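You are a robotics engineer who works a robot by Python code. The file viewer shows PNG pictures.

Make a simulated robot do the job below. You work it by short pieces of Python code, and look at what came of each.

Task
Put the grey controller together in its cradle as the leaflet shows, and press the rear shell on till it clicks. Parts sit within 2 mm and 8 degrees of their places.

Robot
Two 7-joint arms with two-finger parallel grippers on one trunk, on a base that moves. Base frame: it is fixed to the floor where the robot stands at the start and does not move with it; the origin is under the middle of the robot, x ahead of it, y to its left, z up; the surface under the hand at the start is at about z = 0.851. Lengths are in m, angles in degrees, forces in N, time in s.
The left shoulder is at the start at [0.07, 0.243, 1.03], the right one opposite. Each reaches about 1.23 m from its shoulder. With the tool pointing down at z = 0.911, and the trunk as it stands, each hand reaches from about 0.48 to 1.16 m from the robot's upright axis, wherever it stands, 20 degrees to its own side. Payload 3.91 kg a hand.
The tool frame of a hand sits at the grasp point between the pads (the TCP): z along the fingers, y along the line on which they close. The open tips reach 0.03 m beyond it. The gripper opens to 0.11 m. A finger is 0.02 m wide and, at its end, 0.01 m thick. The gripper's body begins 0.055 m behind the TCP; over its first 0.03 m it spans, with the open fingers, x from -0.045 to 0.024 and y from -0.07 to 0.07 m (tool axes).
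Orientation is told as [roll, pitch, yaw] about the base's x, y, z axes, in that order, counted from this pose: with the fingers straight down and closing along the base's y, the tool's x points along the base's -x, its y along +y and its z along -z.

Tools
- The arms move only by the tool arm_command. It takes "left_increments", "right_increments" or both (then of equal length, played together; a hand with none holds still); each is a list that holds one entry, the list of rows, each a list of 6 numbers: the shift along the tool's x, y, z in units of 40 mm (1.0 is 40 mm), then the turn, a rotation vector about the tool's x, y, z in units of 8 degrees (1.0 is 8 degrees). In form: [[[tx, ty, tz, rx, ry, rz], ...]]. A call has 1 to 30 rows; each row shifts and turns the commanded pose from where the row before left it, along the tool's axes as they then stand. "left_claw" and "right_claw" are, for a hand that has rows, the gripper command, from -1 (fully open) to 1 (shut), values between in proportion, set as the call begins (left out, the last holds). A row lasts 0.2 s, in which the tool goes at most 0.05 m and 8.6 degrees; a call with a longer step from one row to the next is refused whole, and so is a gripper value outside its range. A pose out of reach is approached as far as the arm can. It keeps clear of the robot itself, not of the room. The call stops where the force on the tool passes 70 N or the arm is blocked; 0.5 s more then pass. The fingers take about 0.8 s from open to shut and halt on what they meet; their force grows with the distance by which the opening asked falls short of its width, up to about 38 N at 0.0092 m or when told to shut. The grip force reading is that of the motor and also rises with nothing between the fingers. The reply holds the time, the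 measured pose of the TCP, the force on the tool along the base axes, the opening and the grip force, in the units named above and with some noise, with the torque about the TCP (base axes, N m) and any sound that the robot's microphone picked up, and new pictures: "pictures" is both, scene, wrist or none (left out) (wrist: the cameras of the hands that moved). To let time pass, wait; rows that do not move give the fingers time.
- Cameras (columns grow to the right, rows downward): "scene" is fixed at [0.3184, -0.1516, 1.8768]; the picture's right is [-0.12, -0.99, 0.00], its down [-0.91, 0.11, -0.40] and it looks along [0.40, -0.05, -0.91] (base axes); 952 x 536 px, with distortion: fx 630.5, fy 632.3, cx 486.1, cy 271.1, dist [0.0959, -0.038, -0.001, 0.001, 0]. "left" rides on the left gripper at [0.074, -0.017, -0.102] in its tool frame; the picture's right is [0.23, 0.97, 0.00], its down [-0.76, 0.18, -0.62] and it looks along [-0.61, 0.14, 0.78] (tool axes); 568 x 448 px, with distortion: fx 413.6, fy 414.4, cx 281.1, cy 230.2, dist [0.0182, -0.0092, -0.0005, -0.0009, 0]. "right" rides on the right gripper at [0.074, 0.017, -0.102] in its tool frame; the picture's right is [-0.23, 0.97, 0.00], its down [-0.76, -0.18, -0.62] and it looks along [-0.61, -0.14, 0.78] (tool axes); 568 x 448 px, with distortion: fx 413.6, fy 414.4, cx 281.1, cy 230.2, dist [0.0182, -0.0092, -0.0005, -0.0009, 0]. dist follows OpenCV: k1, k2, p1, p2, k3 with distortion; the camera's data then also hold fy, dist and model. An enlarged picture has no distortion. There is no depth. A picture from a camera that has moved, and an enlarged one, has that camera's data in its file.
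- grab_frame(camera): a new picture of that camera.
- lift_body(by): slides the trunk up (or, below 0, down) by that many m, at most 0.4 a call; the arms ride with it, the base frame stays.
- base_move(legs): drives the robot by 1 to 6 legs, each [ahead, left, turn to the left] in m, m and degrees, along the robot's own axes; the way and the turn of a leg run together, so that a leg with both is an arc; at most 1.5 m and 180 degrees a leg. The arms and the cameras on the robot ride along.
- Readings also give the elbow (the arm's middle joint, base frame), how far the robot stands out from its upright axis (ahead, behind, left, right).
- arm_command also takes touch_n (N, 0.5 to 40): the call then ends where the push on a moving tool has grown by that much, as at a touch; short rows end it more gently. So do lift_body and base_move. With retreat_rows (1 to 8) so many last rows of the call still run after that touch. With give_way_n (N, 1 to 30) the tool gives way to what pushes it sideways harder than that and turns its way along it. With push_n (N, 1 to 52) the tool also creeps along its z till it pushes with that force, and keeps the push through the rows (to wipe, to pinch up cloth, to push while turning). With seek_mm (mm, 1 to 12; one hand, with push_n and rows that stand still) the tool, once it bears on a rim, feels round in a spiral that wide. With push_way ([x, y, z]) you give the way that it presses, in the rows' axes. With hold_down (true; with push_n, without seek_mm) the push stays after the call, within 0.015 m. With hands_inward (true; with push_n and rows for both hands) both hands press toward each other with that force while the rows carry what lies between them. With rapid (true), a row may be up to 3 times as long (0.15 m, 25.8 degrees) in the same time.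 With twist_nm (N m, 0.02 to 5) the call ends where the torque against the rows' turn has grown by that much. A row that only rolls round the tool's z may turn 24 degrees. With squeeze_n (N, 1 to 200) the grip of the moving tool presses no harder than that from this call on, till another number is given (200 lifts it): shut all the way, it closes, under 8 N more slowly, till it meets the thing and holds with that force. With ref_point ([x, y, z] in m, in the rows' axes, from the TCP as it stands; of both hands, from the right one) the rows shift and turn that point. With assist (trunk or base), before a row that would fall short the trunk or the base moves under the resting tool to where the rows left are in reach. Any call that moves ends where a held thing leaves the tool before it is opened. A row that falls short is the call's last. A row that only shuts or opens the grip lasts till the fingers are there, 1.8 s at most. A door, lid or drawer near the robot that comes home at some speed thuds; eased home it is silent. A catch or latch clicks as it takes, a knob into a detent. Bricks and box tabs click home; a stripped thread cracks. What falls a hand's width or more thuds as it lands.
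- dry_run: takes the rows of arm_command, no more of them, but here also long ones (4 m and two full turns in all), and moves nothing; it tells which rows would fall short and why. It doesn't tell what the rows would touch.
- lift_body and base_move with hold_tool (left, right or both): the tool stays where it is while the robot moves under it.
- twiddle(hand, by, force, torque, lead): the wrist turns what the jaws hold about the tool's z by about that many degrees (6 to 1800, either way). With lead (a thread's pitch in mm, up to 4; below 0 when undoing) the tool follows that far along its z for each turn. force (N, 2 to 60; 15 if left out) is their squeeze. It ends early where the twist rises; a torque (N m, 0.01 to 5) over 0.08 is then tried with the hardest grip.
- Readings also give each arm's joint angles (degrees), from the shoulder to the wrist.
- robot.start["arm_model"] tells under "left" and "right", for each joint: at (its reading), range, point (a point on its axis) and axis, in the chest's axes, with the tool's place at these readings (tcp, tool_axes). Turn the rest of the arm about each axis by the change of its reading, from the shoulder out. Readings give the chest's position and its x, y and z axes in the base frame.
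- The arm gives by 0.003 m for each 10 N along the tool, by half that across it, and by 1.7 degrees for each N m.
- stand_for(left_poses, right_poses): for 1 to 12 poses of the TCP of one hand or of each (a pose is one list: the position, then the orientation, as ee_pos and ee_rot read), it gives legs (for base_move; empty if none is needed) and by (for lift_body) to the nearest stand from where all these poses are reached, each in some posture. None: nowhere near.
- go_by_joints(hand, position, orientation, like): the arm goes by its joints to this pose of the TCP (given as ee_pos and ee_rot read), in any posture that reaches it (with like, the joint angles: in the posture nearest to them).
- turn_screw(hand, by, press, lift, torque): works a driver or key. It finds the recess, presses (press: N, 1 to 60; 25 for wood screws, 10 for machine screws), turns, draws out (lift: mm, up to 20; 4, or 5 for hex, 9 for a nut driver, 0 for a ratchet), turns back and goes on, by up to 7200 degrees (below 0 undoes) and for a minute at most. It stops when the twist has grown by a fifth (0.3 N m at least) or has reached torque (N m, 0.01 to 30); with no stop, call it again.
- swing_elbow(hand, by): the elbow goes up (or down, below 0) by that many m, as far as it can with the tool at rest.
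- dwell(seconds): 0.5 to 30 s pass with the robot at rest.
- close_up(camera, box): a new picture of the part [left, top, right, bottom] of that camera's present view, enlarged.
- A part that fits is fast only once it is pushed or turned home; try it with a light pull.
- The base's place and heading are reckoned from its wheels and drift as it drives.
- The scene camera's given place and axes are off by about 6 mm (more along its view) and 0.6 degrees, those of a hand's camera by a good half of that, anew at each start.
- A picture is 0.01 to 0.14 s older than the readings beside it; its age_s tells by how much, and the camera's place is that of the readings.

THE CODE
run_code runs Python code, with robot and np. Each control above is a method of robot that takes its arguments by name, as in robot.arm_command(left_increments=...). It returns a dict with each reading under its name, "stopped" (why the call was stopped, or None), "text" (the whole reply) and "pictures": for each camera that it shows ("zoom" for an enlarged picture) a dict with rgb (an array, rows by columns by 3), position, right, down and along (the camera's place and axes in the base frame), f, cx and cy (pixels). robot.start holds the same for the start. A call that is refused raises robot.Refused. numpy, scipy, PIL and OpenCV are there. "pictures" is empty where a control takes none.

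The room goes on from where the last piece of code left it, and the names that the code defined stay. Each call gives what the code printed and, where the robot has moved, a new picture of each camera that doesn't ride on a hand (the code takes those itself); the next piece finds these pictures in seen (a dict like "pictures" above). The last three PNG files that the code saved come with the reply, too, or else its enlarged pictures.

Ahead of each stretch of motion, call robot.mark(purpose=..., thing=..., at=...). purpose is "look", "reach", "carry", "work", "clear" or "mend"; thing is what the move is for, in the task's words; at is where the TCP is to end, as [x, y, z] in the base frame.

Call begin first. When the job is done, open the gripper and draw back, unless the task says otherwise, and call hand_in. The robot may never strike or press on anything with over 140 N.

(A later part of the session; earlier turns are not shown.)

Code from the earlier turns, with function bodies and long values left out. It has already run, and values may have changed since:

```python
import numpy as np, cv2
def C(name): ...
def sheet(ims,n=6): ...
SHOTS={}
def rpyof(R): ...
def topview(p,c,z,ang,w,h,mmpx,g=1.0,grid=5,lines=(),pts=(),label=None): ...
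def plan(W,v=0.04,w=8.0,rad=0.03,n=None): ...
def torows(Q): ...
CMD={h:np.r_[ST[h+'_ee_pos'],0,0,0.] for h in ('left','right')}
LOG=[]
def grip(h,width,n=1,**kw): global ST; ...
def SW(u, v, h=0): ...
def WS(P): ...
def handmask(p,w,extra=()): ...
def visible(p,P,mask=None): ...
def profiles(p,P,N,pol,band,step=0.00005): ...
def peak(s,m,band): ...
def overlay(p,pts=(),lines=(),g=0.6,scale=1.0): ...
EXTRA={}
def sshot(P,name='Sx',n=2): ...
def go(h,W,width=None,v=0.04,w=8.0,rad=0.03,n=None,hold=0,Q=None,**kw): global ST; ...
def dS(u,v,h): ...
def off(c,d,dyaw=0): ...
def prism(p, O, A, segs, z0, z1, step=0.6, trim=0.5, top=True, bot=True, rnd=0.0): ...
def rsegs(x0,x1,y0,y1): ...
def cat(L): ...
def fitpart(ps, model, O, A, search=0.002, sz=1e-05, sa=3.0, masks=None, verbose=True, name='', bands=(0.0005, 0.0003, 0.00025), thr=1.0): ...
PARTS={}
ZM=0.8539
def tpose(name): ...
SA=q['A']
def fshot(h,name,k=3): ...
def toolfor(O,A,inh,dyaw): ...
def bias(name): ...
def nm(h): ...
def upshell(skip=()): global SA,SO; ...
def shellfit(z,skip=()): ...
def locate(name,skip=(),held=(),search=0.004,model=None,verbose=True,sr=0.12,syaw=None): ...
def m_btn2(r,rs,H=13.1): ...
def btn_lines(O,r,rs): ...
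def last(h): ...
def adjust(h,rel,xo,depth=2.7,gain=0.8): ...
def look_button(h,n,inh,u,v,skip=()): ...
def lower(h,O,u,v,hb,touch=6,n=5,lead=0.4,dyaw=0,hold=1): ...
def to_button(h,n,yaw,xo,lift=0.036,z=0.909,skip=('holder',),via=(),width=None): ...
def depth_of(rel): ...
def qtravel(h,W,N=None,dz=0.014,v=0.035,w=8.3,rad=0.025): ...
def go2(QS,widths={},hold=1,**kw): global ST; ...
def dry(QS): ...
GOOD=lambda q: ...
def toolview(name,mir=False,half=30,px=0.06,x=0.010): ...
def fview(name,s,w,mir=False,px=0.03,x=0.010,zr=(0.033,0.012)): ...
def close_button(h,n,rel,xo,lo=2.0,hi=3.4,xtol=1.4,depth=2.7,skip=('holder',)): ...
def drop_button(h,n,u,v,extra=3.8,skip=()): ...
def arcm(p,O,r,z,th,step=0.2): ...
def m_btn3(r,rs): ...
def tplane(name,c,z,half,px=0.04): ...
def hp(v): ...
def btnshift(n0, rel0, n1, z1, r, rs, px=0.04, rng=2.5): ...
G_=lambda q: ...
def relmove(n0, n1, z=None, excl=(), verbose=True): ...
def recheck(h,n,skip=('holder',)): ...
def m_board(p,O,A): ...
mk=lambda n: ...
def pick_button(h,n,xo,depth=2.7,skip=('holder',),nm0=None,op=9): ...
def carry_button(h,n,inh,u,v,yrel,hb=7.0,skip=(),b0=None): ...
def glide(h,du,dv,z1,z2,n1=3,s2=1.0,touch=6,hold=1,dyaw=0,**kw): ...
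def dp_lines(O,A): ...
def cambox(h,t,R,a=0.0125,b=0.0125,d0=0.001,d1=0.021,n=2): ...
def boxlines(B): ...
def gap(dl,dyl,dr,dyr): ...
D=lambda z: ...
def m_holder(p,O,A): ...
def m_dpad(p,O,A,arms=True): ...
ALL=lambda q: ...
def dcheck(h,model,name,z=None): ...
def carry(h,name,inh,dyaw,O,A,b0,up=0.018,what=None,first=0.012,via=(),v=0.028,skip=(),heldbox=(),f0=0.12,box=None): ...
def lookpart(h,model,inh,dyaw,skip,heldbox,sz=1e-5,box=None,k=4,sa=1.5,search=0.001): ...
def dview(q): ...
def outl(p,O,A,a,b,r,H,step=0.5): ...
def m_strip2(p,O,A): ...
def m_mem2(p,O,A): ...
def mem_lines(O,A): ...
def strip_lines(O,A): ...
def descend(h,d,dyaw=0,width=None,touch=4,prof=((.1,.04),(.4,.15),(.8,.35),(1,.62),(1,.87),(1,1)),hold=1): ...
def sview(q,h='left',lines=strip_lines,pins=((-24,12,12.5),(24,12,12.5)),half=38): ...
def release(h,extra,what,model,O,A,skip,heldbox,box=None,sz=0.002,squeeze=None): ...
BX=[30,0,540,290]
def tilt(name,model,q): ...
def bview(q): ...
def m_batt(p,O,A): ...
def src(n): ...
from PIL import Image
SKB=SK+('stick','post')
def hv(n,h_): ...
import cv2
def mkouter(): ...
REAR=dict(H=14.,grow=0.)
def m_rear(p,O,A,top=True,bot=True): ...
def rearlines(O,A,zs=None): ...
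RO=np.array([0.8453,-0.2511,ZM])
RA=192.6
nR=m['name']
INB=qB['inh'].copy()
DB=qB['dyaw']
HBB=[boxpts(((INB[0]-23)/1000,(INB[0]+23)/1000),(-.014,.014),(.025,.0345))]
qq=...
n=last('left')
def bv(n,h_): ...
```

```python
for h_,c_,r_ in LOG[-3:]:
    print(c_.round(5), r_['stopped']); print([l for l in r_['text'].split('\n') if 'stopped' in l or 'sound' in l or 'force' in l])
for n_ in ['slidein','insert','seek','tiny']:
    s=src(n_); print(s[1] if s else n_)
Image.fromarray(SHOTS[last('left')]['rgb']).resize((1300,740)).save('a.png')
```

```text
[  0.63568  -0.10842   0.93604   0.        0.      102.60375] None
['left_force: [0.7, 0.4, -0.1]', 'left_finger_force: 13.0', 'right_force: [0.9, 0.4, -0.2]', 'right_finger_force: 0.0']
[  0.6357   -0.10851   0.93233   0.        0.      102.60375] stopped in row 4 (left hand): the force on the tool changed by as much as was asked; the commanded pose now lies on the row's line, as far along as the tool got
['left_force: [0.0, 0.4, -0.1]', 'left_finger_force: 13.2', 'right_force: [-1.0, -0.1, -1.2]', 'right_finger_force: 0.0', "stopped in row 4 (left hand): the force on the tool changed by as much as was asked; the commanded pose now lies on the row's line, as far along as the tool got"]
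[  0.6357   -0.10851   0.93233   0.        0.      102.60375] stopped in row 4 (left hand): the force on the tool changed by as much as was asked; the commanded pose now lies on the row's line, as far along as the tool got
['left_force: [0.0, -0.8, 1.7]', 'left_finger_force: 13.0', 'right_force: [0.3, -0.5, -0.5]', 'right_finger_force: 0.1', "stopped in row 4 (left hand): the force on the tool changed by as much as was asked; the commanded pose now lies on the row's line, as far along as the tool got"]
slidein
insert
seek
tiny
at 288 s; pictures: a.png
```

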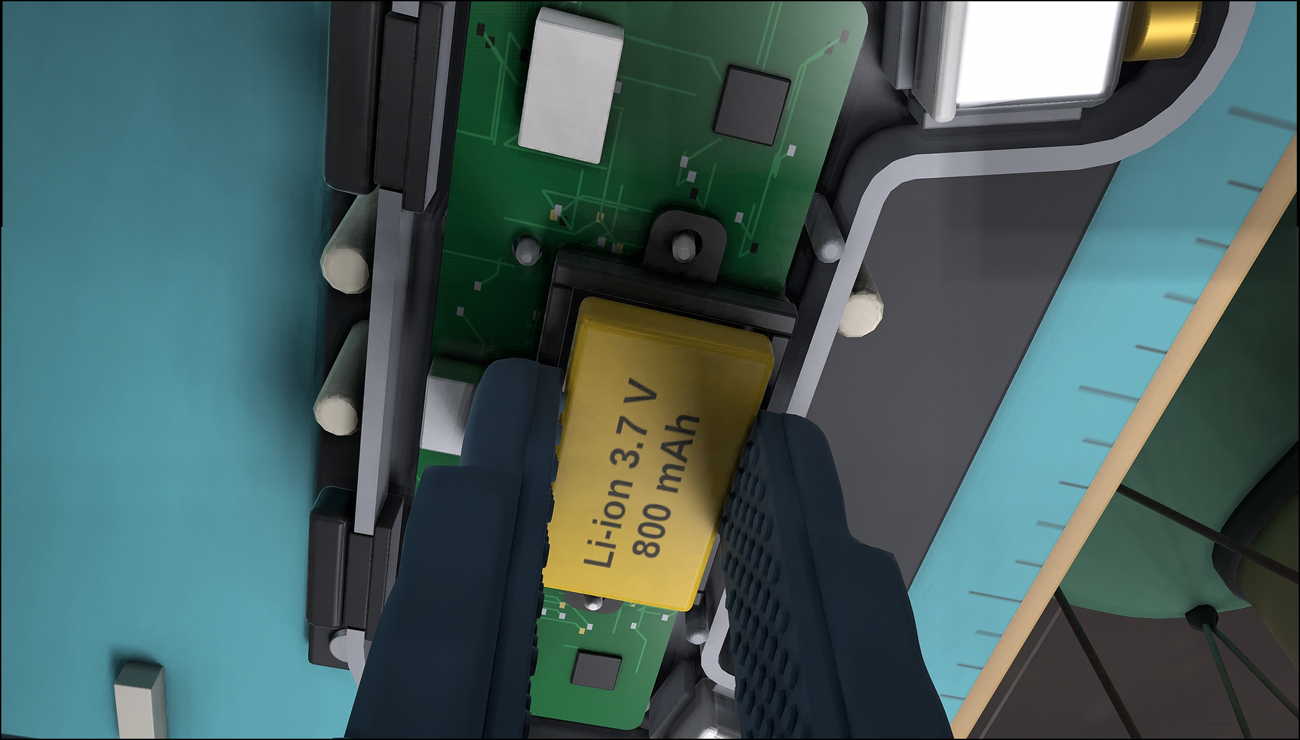

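```python
c=CMD['left'].copy()
go('left',None,Q=[off(c,dS(-0.1,0.3,-0.2)),off(c,dS(-0.2,0.6,-0.5)),off(c,dS(-0.25,0.7,-0.9))],hold=2,touch_n=8)
q=lookpart('left',m_batt,INB,DB,SKB,HBB,box=BX,k=4,search=0.0006)
bv(last('left'),15.6)
```

```text
5 rows
left t 289.2 pos [ 0.6378 -0.109   0.9319] rot [ -0.2   0.  102.7] | -cmd [ 1.5 -0.9  0.5] [-0.2  0.   0.1] F [0.0, -0.5, -0.1] M [0.02, 0.04, 0.01] w 0.0251 grip 13.1 q [100.2, 20.0, -90.7, 109.5, -80.8, 89.3, 12.0]
   ["left joints allow a turn about the tool's z of: [180.0, -200.0]"]
L173 score 0.73 inl 288/293 rms 0.047 dd [ 2.4  0.6 -0.3] [ 0.1  -0.01 -0.03] sd [0.23 0.25 0.07]
   tool [ 0.6365 -0.1089  0.9325] [-0.19 0.12 102.63] -cmd [ 0.2 -0.8  1.1] tips at [ 2.49 -8.55 18.49]
   part at [-0.26 -8.51 14.59] yaw-SA 89.78
held O [ 0.63605 -0.10622  0.89883] A 12.65 inl 98 / 146 rms 0.039 sd [0.02 0.02 0.01 0.07]
   in hand [-2.76 -0.04 33.7 ] -89.98  shell [-0.26 -8.49 14.59] -0.2
at 289 s; pictures: scene, a.png
```

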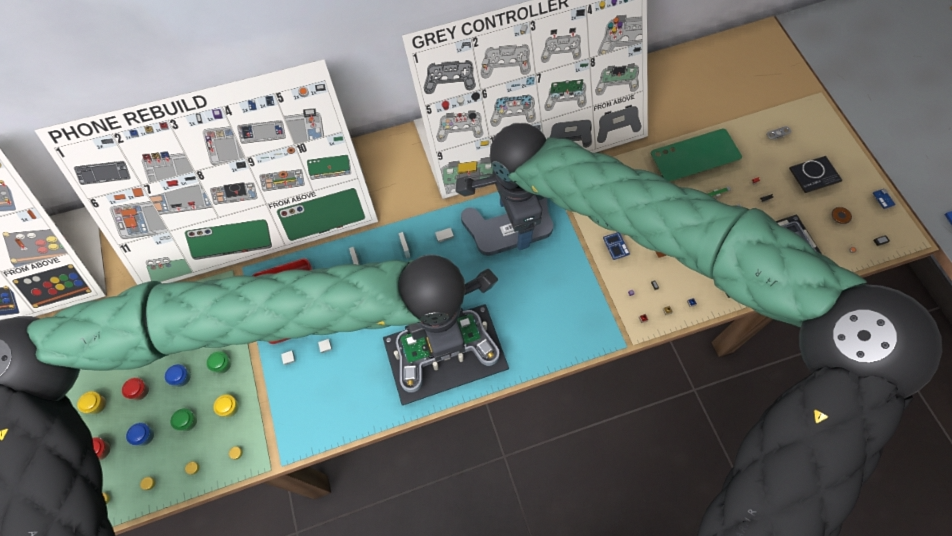

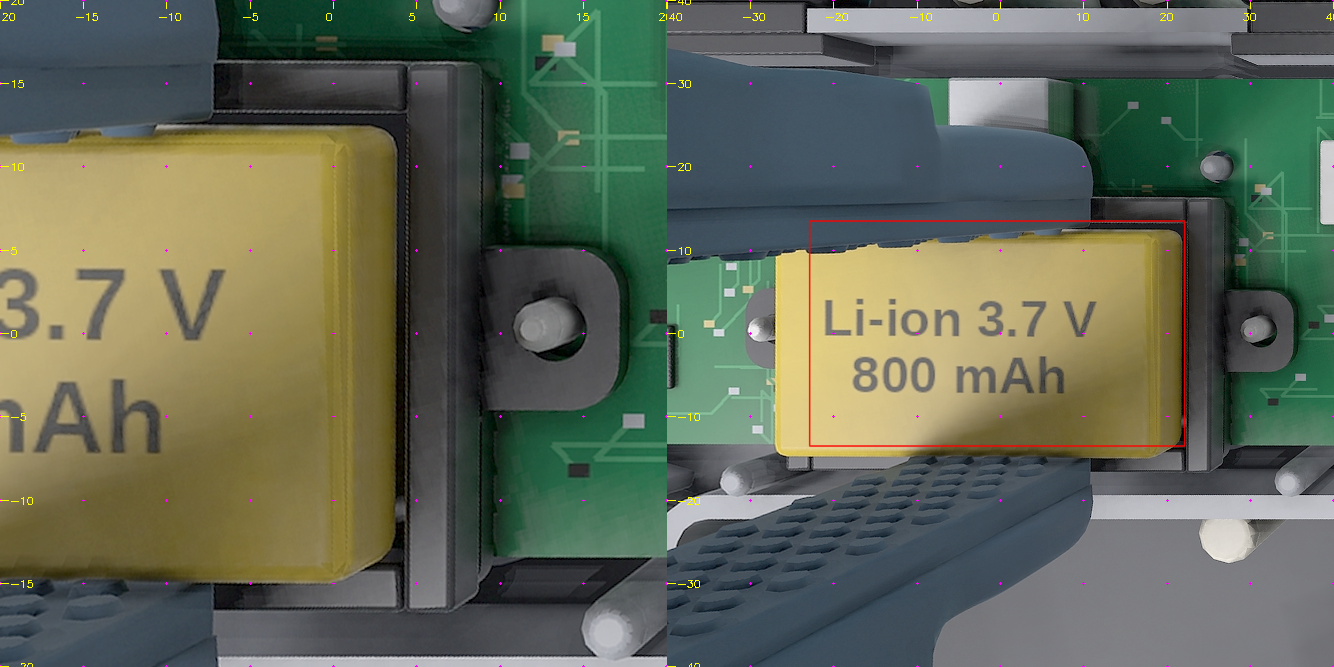

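```python
c=CMD['left'].copy()
go('left',None,Q=[off(c,dS(0,0.05,-0.7)),off(c,dS(0,0.1,-1.5)),off(c,dS(0,0.1,-2.1))],hold=2,touch_n=7)
q=lookpart('left',m_batt,INB,DB,SKB,HBB,box=BX,k=4,search=0.0006)
bv(last('left'),15.6)
```

```text
5 rows
left t 290.4 pos [ 0.6399 -0.1088  0.9296] rot [-2.000e-01  1.000e-01  1.027e+02] | -cmd [ 3.5 -0.7  0.3] [-0.2  0.1  0.1] F [-0.2, -0.7, -0.4] M [-0.01, -0.03, -0.01] w 0.0251 grip 13.4 q [100.1, 20.0, -90.8, 109.3, -81.0, 89.2, 11.9]
   ["left joints allow a turn about the tool's z of: [180.0, -200.0]"]
L174 score 0.75 inl 270/280 rms 0.044 dd [2.2 0.2 0.8] [0.04 0.   0.02] sd [0.23 0.26 0.08]
   tool [ 0.6379 -0.1089  0.9304] [-0.16 0.03 102.62] -cmd [ 1.5 -0.8  1. ] tips at [ 2.8  -7.23 16.33]
   part at [ 0.04 -7.18 12.43] yaw-SA 89.77
held O [ 0.63732 -0.10599  0.89667] A 12.65 inl 127 / 148 rms 0.03 sd [0.02 0.02 0.01 0.07]
   in hand [-3.00e+00  1.00e-02  3.37e+01] -89.97  shell [-0.2  -7.21 12.43] -0.2
at 290 s; pictures: scene, a.png
```

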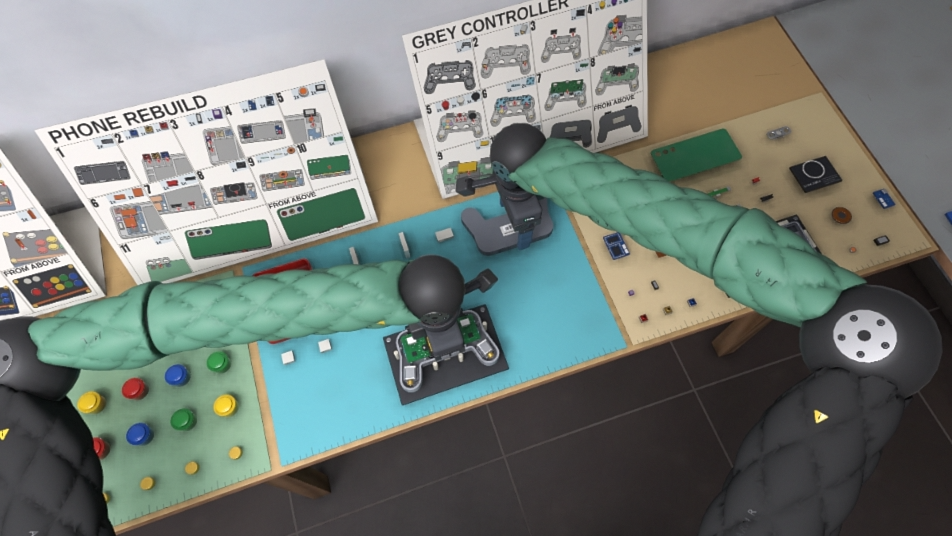

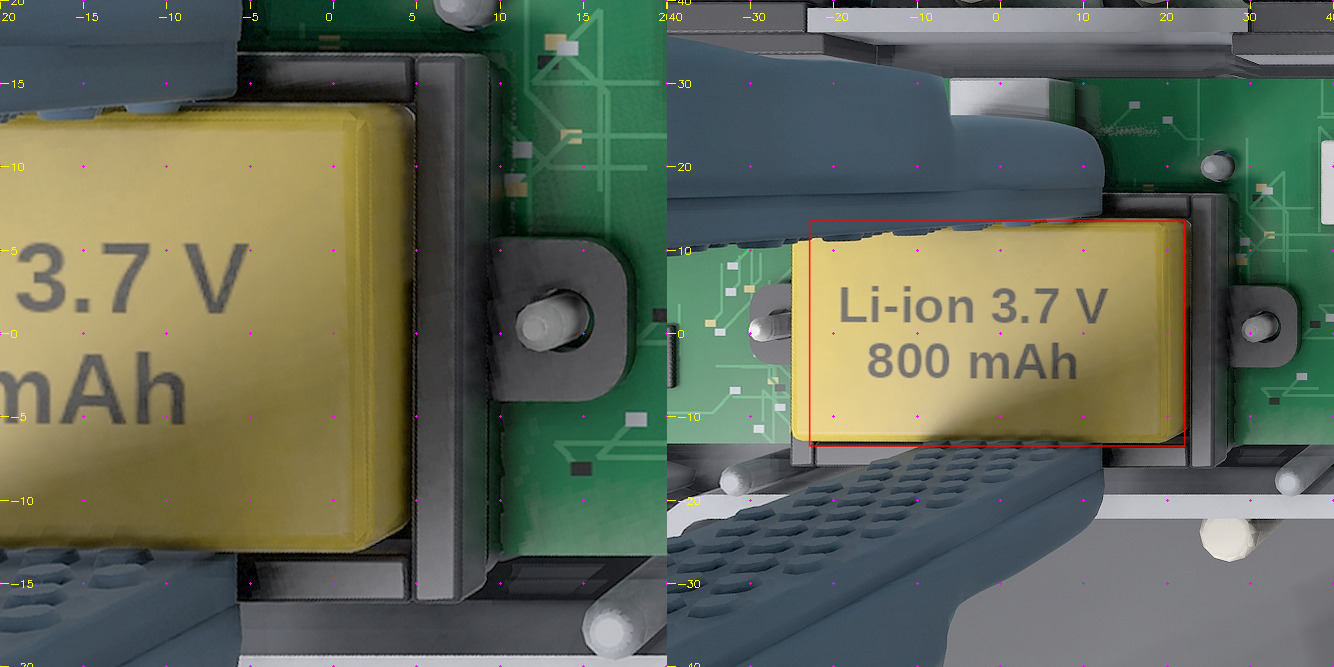

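```python
qBs=release('left',5,'battery',m_batt,SW(0,-7.3,11.6),SA-0.2,SKB,HBB,box=BX,sz=0.001)
bv(last('left'),15.6)
```

```text
left t 291.6 pos [ 0.6401 -0.1085  0.9292] rot [-1.000e-01  0.000e+00  1.027e+02] | -cmd [ 3.7 -0.4 -0.1] [-0.1  0.   0.1] F [1.5, -0.2, 0.2] M [-0.03, 0.04, 0.03] w 0.0304 grip 0.0 q [100.0, 20.0, -90.8, 109.3, -80.9, 89.3, 11.8]
   ["left joints allow a turn about the tool's z of: [180.0, -200.0]"]
asked 0.0301 took 1.2
L175 score 0.72 inl 259/271 rms 0.046 dd [2.3 0.1 0.7] [0.08 0.02 0.  ] sd [0.22 0.26 0.08]
   tool [ 0.6381 -0.1087  0.93  ] [-0.11 -0.07 102.60] -cmd [ 1.7 -0.6  0.7] tips at [ 2.62 -6.97 15.97]
battery O [ 0.63576 -0.10529  0.89531] A 12.94 inl 194 / 223 rms 0.034 sd [0.02 0.05 0.08 0.06]
   at [-1.24 -8.57 11.07] 0.09
at 292 s; pictures: scene, a.png
```

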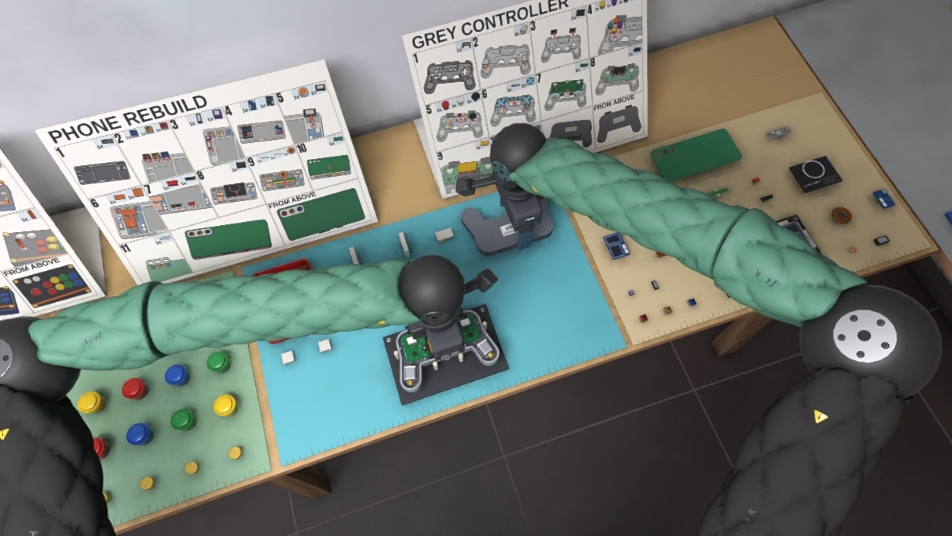

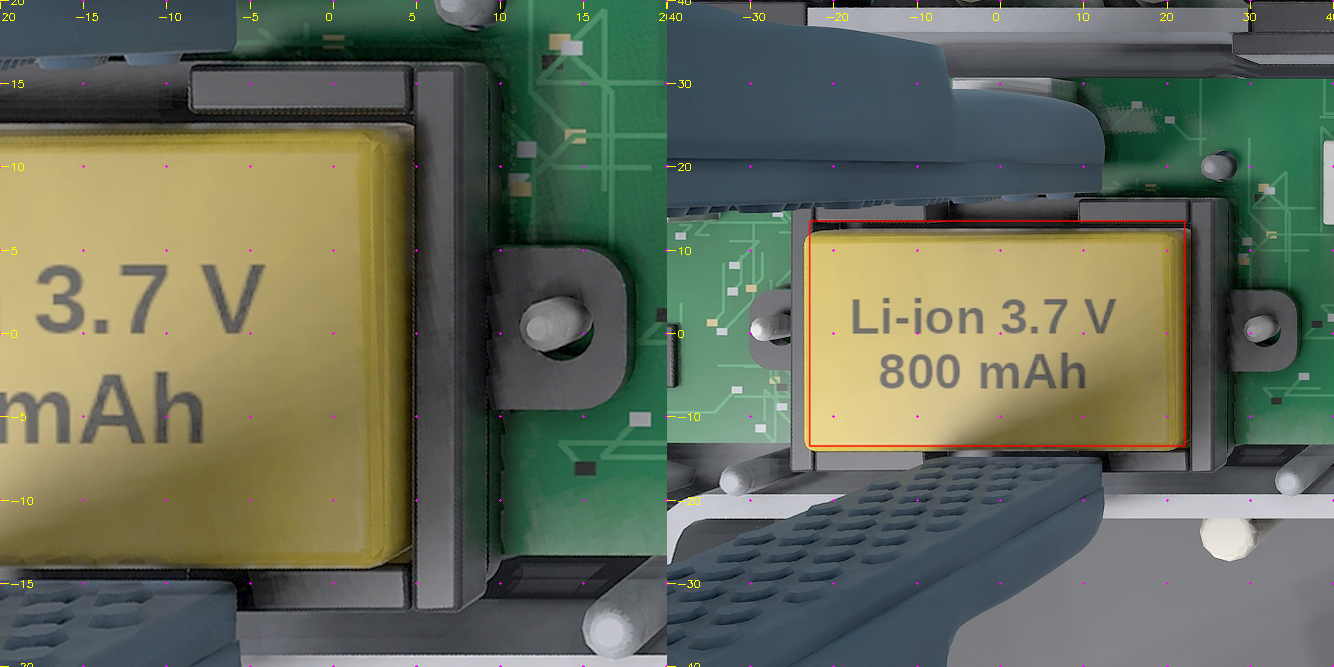

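```python
nB=last('left'); c=CMD['left'].copy()
T=np.r_[0.60,0.17,0.975,0,0,c[5]]
robot.mark(purpose='clear',thing='battery',at=[float(x) for x in T[:3]])
a=off(c,[0,0.004,0.035])
Q=[off(c,[0,0,0.003]),off(c,[0,0,0.011])]+list(plan([off(c,[0,0,0.011]),a,T],0.038,8,0.02)[1:])
go('left',None,Q=Q,hold=0)
upshell(SKB)
pz=sshot(SW(0,-8,12),'Sb',n=4)
for nme,mod,O_,A_ in (('board',m_board,SW(-0.2,0,9.6),SA),('holder',m_holder,SW(0,-8,9.6),SA-90),('batt',m_batt,SW(0,-8,11.6),SA)):
    qq=fitpart(pz,mod,O_,A_,search=0.001,sz=1e-5,sa=1,name=nme,bands=(0.0006,0.0004,0.0004)); print('    ',WS(qq['O']).round(2),round(qq['A']-SA,2))
Image.fromarray(pz['rgb']).resize((1904,1074),Image.LANCZOS).save('a.png')
```

```text
12 rows
left t 295.1 pos [0.6013 0.1706 0.9741] rot [-1.000e-01  0.000e+00  1.027e+02] | -cmd [ 1.3  0.6 -0.9] [-0.1  0.   0.1] F [-0.4, 0.1, -0.1] M [0.0, 0.0, 0.0] w 0.0304 grip 0.1 q [102.9, 51.2, -87.7, 125.7, -76.9, 95.0, -2.2]
   ["left joints allow a turn about the tool's z of: [170.0, -180.0]"]
shell O [ 0.64438 -0.10458  0.88424] A 12.85 inl 1091 / 1097 rms 0.03 sd [0.01 0.01 0.01 0.01]
shell moved [-0.01 -0.    0.  ] -0.0
board O [ 0.64466 -0.10458  0.89384] A 12.72 inl 351 / 588 rms 0.037 sd [0.01 0.01 0.01 0.01]
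     [0.06 0.27 9.6 ] -0.13
holder O [ 0.63638 -0.10632  0.89384] A -77.31 inl 144 / 287 rms 0.049 sd [0.01 0.03 0.01 0.05]
     [-0.07 -8.19  9.6 ] -90.16
batt O [ 0.63627 -0.10691  0.89584] A 12.93 inl 175 / 228 rms 0.045 sd [0.01 0.02 0.01 0.07]
     [ 0.47 -8.43 11.6 ] 0.08
at 295 s; pictures: scene, a.png
```

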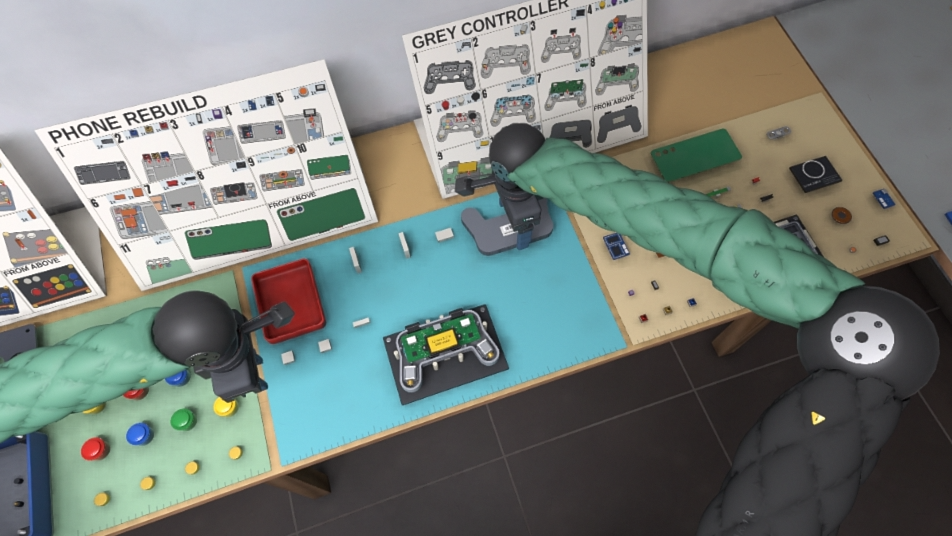

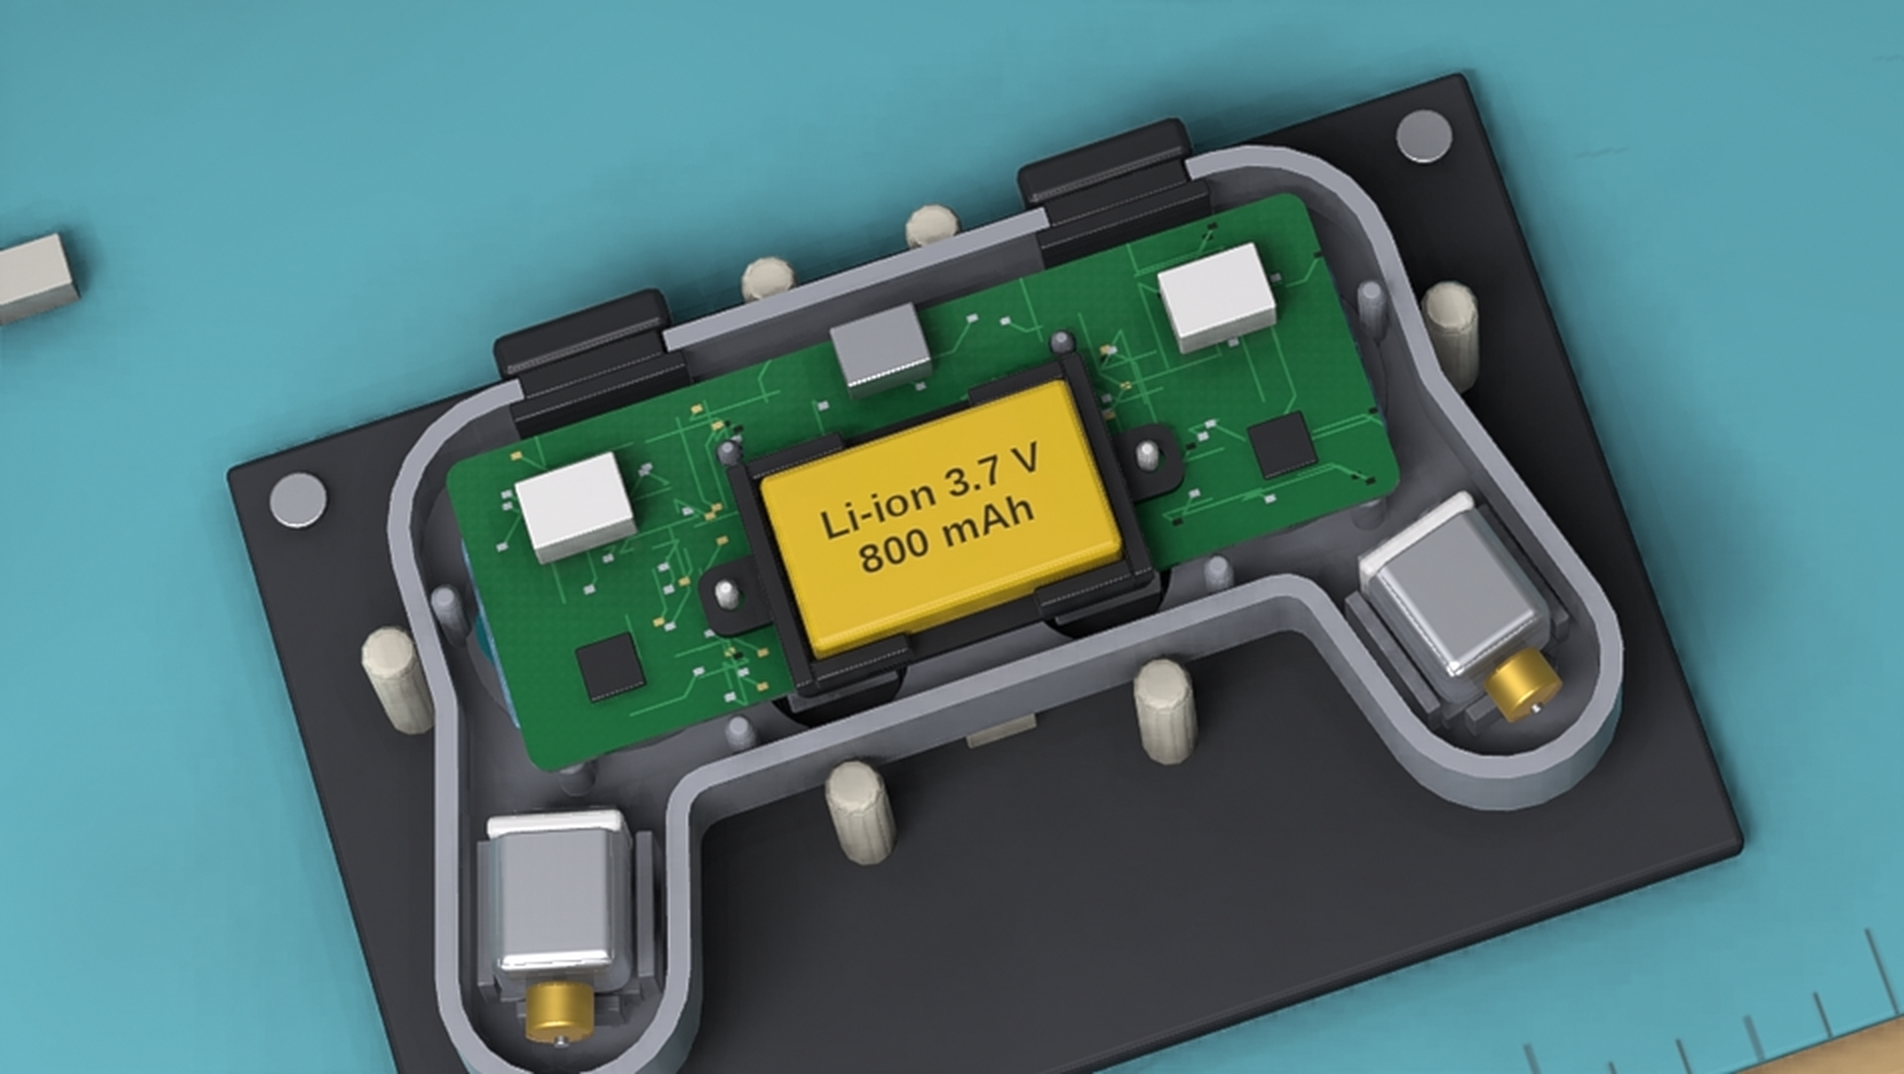

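```python
def tv(p,c,z,w,h,mm=0.1): return cv2.cvtColor(topview(p,c[:2],z,SA,w,h,mm,grid=1000),cv2.COLOR_RGB2GRAY).astype(np.float32)
for uc in (-9,9):
  for h_ in (17.5,18.5,19.5):
    c=SW(uc,-8,h_); a=tv(C(nB),c,c[2],16,16)[20:-10,25:-10]; b=tv(pz,c,c[2],16,16)[20:-10,25:-10]; a=cv2.GaussianBlur(a,(0,0),1.5)
    rr=cv2.matchTemplate(b,a[20:-20,20:-20],cv2.TM_CCOEFF_NORMED); j=np.unravel_index(rr.argmax(),rr.shape); print(uc,h_,'scene-left shift u,v',(j[1]-20)*0.1,-(j[0]-20)*0.1,rr.max().round(2))
PARTS.pop('rear',None)
p=locate(nR,model=ALL,search=0.005)
for H in (14,15,15.5,16,17):
    REAR['H']=H; q=fitpart(C(nR),m_rear,RO,RA,search=0.003,sz=1e-5,sa=1,name=f'H{H}',masks=[mk(nR)])
Image.fromarray(topview(C(nR),RO[:2],ZM+0.016,12.6,200,140,0.2,grid=10,g=0.7)).save('a.png')
```

```text
-9 17.5 scene-left shift u,v 1.3 1.1 0.96
-9 18.5 scene-left shift u,v 0.6000000000000001 0.6000000000000001 0.96
-9 19.5 scene-left shift u,v -0.1 0.1 0.96
9 17.5 scene-left shift u,v 1.1 1.1 0.82
9 18.5 scene-left shift u,v 0.5 0.6000000000000001 0.82
9 19.5 scene-left shift u,v 0.0 0.1 0.83
Traceback (most recent call last):
  File "code225", line 7, in <module>
    p=locate(nR,model=ALL,search=0.005)
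ValueError: not enough values to unpack (expected 3, got 0)
at 295 s; pictures: none, as the robot has not moved
```

```python
code='''
def m_rtop(p,O,A):
    H=REAR['H']; L=[m_rear(p,O,A,bot=False)]
    L+=prism(p,O,A,rsegs(-22,22,-10,10),0,H+REAR.get('lab',0.1),0.5,0.8,bot=False)
    return cat(L)
def m_rall(p,O,A): return cat([m_rtop(p,O,A),m_rear(p,O,A,top=False)])
'''
open('lib39.py','w').write(code); exec(code)
m=fshot('right',nm('right')); nR=m['name']; SHOTS[nR]['dd']=np.zeros(6)
REAR['H']=16
q=fitpart(C(nR),m_rtop,RO,RA,search=0.004,sz=0.003,sa=1,name='top',masks=[mk(nR)])
q=fitpart(C(nR),m_rtop,q['O'],q['A'],search=0.001,sz=0.003,sa=1,name='top',masks=[mk(nR)])
top=q['O']+[0,0,0.016]
for H in (14,15,15.5,16,16.5,17,18):
    REAR['H']=H; P,N,pol=m_rear(C(nR),top-[0,0,H/1000],q['A'],top=False); k=visible(C(nR),P,mk(nR)); s,mm=profiles(C(nR),P[k],N[k],pol[k],0.002); o,st=peak(s,mm,0.0012); print(H,k.sum(),np.round(np.percentile(o[st>1]*1e3,[25,50,75]),2))
REAR['H']=16
t,R,yaw=tpose(nR); print(t,rpyof(R),(q['O']-t)@R*1e3)
Image.fromarray(overlay(C(nR),lines=rearlines(q['O'],q['A']),scale=0.7)).save('a.png')
```

```text
top O [ 0.84644 -0.25078  0.85299] A 192.58 inl 584 / 721 rms 0.042 sd [0.01 0.04 0.03 0.01]
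top O [ 0.84644 -0.25079  0.85299] A 192.58 inl 581 / 722 rms 0.041 sd [0.01 0.04 0.03 0.01]
14 25 [0.09 0.5  0.87]
15 26 [0.62 0.64 0.65]
15.5 26 [0.27 0.29 0.31]
16 26 [-0.08 -0.06  0.04]
16.5 26 [-0.43 -0.41 -0.38]
17 25 [-0.77 -0.76 -0.54]
18 25 [-0.16  0.03  0.23]
[ 0.8461661  -0.2518283   0.91180214] [-5.38663510e-02  1.50959266e-01 -7.73860561e+01] [ 0.7993241   0.54625739 58.81867706]
at 295 s; pictures: a.png
```

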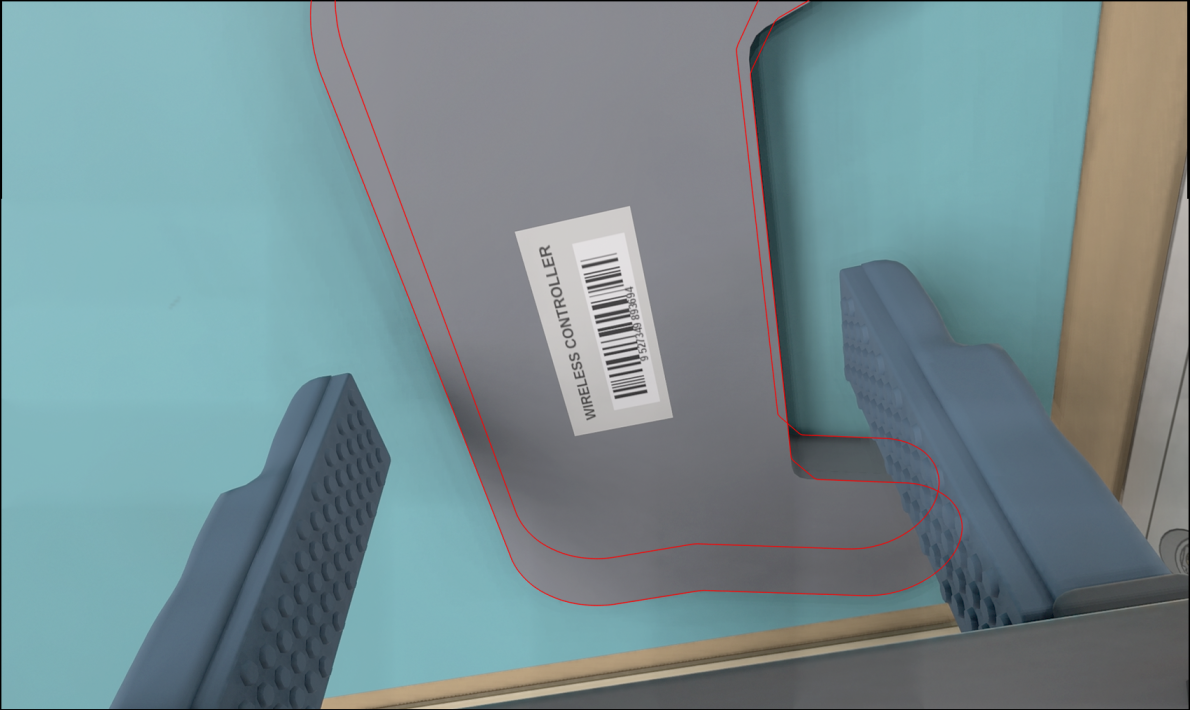

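```python
robot.mark(purpose='reach',thing='rear shell',at=[0.8452,-0.2510,float(ZM+0.0338)])
r=descend('right',[0.0002,0.0007,-0.0252],dyaw=0.0,width=0.077,touch=None,prof=((.15,.06),(.5,.25),(.85,.55),(1,.8),(1,.95),(1,1)))
def rfit(inh,dy=270.,sz=0.002,search=0.002,model=m_rtop):
    m=fshot('right',nm('right')); n=m['name']; SHOTS[n]['dd']=np.zeros(6); t,R,yaw=tpose(n)
    q=fitpart(C(n),model,t+R@np.array(inh)/1000,yaw+dy,search=search,sz=sz,sa=1,name='rear',masks=[mk(n)],verbose=False)
    q=fitpart(C(n),model,q['O'],q['A'],search=0.0006,sz=sz,sa=1,name='rear',masks=[mk(n)])
    q['inh']=(q['O']-t)@R*1e3; q['dyaw']=q['A']-yaw; print('  in hand',q['inh'].round(2),round(q['dyaw'],2),'tool',t.round(4),rpyof(R).round(2)); return q
qr=rfit([0,0,33.8])
Image.fromarray(SHOTS[last('right')]['rgb']).resize((1136,896)).save('a.png')
```

```text
7 rows
right t 296.7 pos [ 0.8449 -0.25    0.8858] rot [  0.    0.1 -77.4] | -cmd [-3.6  0.4 -0.2] [0.  0.1 0. ] F [-0.2, 1.0, 0.9] M [0.0, 0.0, -0.01] w 0.0767 grip 0.1 q [-57.9, 143.4, 47.5, 93.4, -64.5, 68.2, -60.3]
   ["right joints allow a turn about the tool's z of: [230.0, -110.0]"]
rear O [ 0.8464  -0.25121  0.85254] A 192.62 inl 536 / 581 rms 0.031 sd [0.01 0.02 0.03 0.01]
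  in hand [ 0.1  -0.41 33.01] 269.92 tool [ 0.8468 -0.2512  0.8856] [-1.000e-02  2.000e-02 -7.729e+01]
at 297 s; pictures: scene, a.png
```

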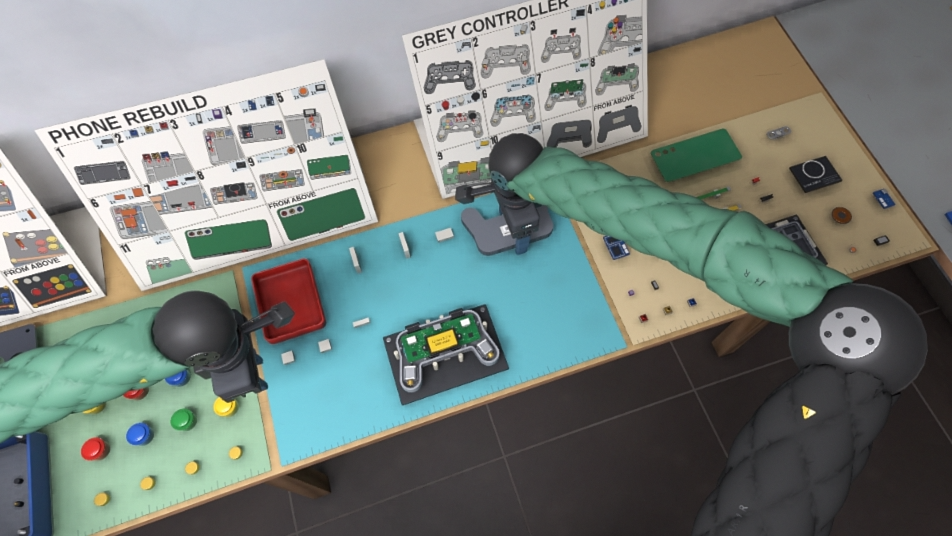

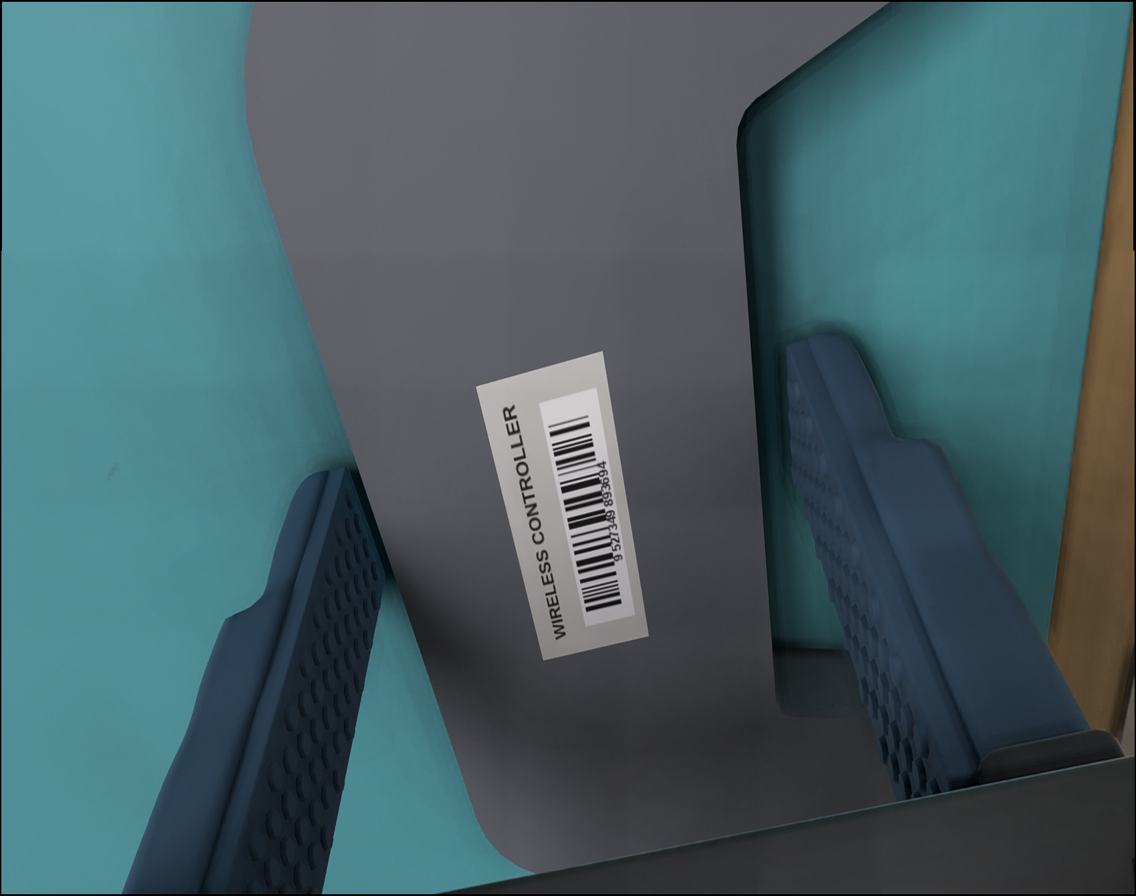

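```python
pc=sshot(SW(0,-30,0),'Sc',n=4)
zp=ZM+0.008
print(WS(np.array([0.64,-0.1,zp])))
ims=[topview(pc,SW(0,-25,0)[:2],zp,SA,220,170,0.25,grid=10,g=0.6),topview(C('L169'),SW(0,-25,0)[:2],zp,SA,220,170,0.25,grid=10,g=0.6)]
Image.fromarray(sheet(ims,2)).save('a.png')
ims=[topview(pc,SW(0,-25,0)[:2],SW(0,0,2)[2],SA,220,170,0.25,grid=10,g=0.6),topview(C('L175'),SW(0,-25,0)[:2],ZM,SA,220,170,0.25,grid=10,g=0.6)]
Image.fromarray(sheet(ims,2)).save('b.png')
s=src('ALL'); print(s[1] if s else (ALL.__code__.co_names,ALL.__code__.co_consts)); print(list(EXTRA.keys()))
s=src('disc'); print(s[1] if s else ''); s=src('seg'); print(s[1] if s else '');  s=src('ring'); print(s[1] if s else '')
```

```text
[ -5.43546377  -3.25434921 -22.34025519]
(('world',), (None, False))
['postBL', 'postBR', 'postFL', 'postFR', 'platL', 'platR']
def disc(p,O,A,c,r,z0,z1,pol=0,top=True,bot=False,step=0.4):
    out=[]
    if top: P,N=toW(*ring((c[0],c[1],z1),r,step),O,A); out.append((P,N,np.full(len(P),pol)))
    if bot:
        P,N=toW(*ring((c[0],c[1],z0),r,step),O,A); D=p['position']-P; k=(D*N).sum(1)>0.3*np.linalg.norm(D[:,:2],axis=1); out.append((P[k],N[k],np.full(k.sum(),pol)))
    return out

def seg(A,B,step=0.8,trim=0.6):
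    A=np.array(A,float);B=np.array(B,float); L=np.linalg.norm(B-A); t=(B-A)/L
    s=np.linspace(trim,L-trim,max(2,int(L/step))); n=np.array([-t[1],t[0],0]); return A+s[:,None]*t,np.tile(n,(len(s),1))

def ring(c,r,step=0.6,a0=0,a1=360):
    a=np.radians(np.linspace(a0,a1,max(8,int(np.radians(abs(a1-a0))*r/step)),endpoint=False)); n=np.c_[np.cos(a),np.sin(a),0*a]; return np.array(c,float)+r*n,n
at 297 s; pictures: a.png, b.png
```

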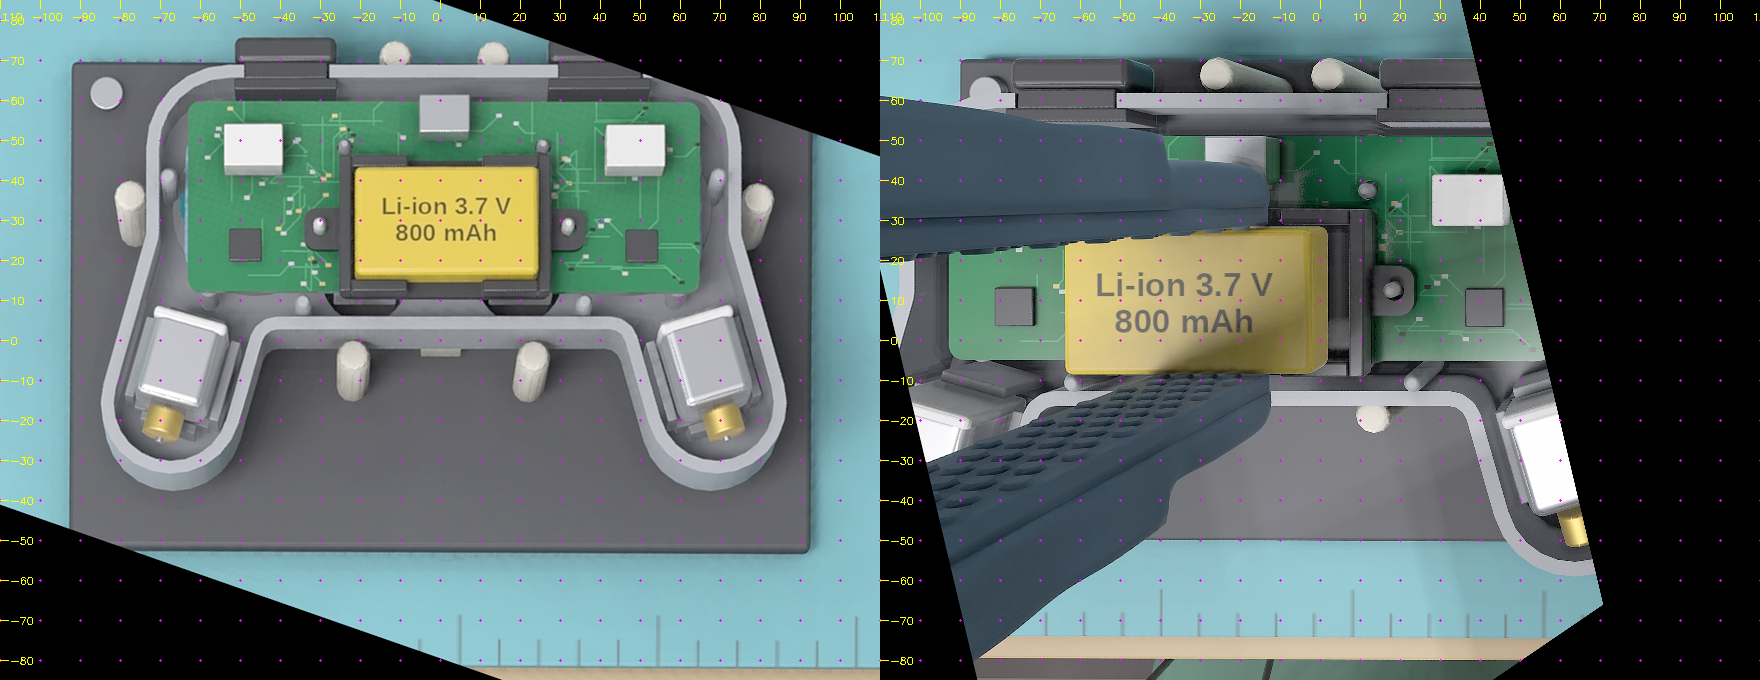

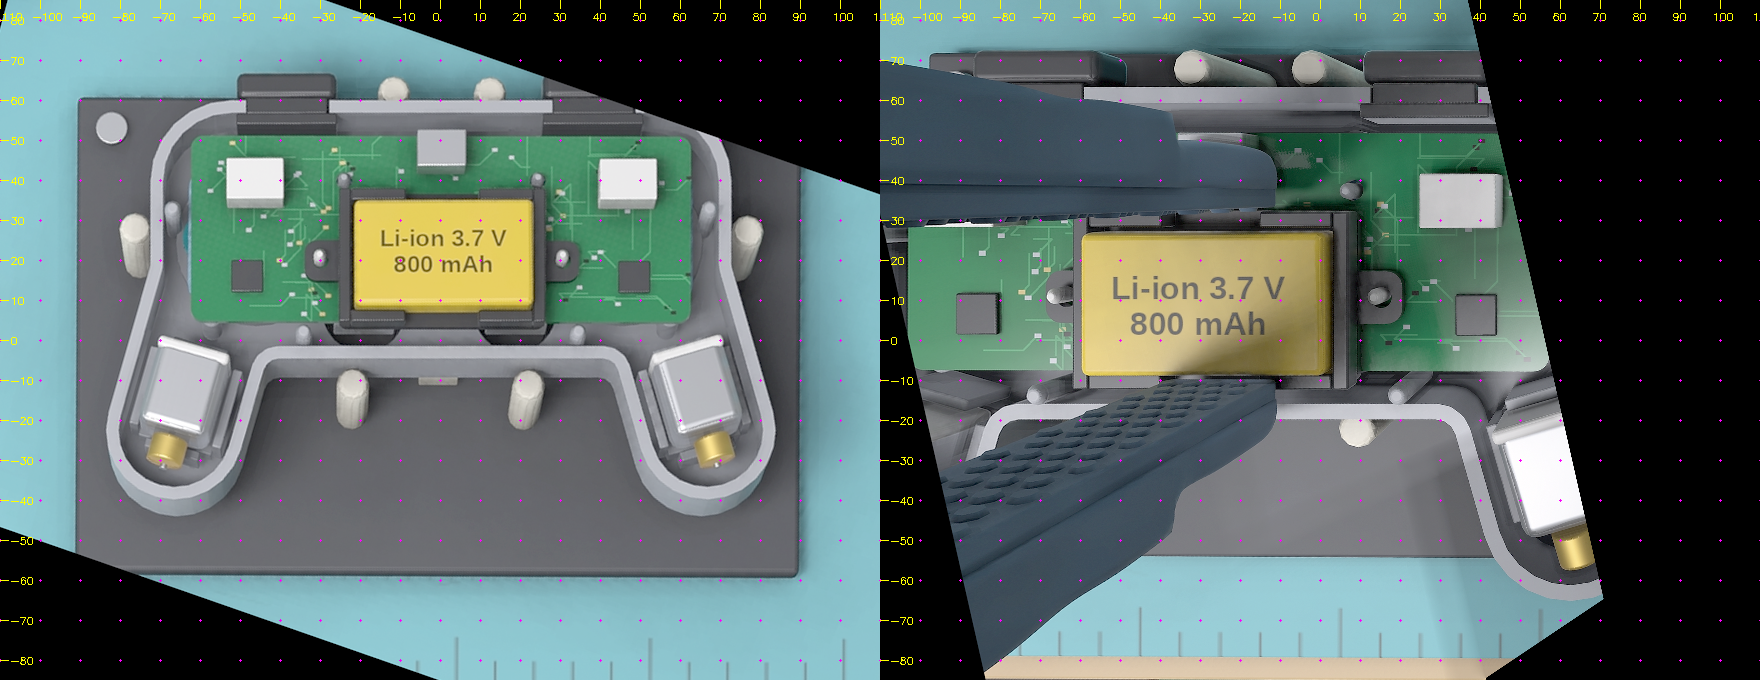

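```python
grip('right',0.0,n=1,squeeze_n=200)
qr=rfit(qr['inh'],qr['dyaw'],search=0.001)
INR=qr['inh'].copy(); DR=qr['dyaw']
c=CMD['right'].copy()
T=toolfor(SW(0,0,24),SA,INR,DR); print(T); T[:3]-=np.array([-0.003,0,0.002])
N=28; i=np.arange(1,N+1)
ss=lambda x:(lambda y:y*y*(3-2*y))(np.clip(x,0,1))
wy=np.clip(np.minimum((i-1.5)/2.5,(27.3-i)/2.5),0,1); fy=np.cumsum(wy)/wy.sum(); fx=ss((i-3)/22.)
top=T[2]+0.010
z=c[2]+(top-c[2])*ss(i/8.5)-(top-T[2])*ss((i-23)/5.)
QR=np.c_[c[0]+(T[0]-c[0])*fx,c[1]+(T[1]-c[1])*fx,z,0*z,0*z,c[5]+(T[5]-c[5])*fy]
print(np.abs(np.diff(np.r_[c[5],QR[:,5]])).max())
for k in (0,1,2,3,4,5,6,8,12,16,20,24,27): print(k,(WS(QR[k,:3])-[0,0,33]).round(0),QR[k,5].round(0))
print(robot.dry_run(right_increments=[torows(np.r_[[c],QR])])['text'][:500])
Image.fromarray(SHOTS[last('right')]['rgb']).resize((1136,896)).save('a.png')
```

```text
right t 297.8 pos [ 0.8451 -0.2498  0.8862] rot [  0.    0.2 -77.3] | -cmd [-3.4  0.6  0.2] [0.  0.2 0.1] F [0.0, 0.1, -1.0] M [0.02, 0.02, -0.01] w 0.0629 grip 38.2 q [-57.9, 143.5, 47.4, 93.4, -64.4, 68.2, -60.3]
   ["right joints allow a turn about the tool's z of: [230.0, -110.0]"]
rear O [ 0.84707 -0.25124  0.85261] A 192.65 inl 459 / 498 rms 0.03 sd [0.01 0.02 0.03 0.01]
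  in hand [-0.23 -0.   33.34] 269.92 tool [ 0.847 -0.251  0.886] [-2.000e-02  3.000e-02 -7.726e+01]
[ 6.44430729e-01 -1.04800085e-01  9.41584920e-01  0.00000000e+00
  0.00000000e+00 -2.57065892e+02]
7.691176896027656
0 [188. 167. -29.] -77.0
1 [188. 167. -22.] -79.0
2 [188. 167. -13.] -84.0
3 [186. 166.  -2.] -91.0
4 [183. 163.   9.] -99.0
5 [178. 158.  19.] -107.0
6 [171. 152.  27.] -114.0
8 [153. 137.  32.] -130.0
12 [107.  96.  32.] -160.0
16 [57. 52. 32.] -191.0
20 [17. 17. 32.] -222.0
24 [ 1.  3. 29.] -252.0
27 [ 1.  3. 22.] -257.0
every row is in reach
at 298 s; pictures: scene, a.png
```

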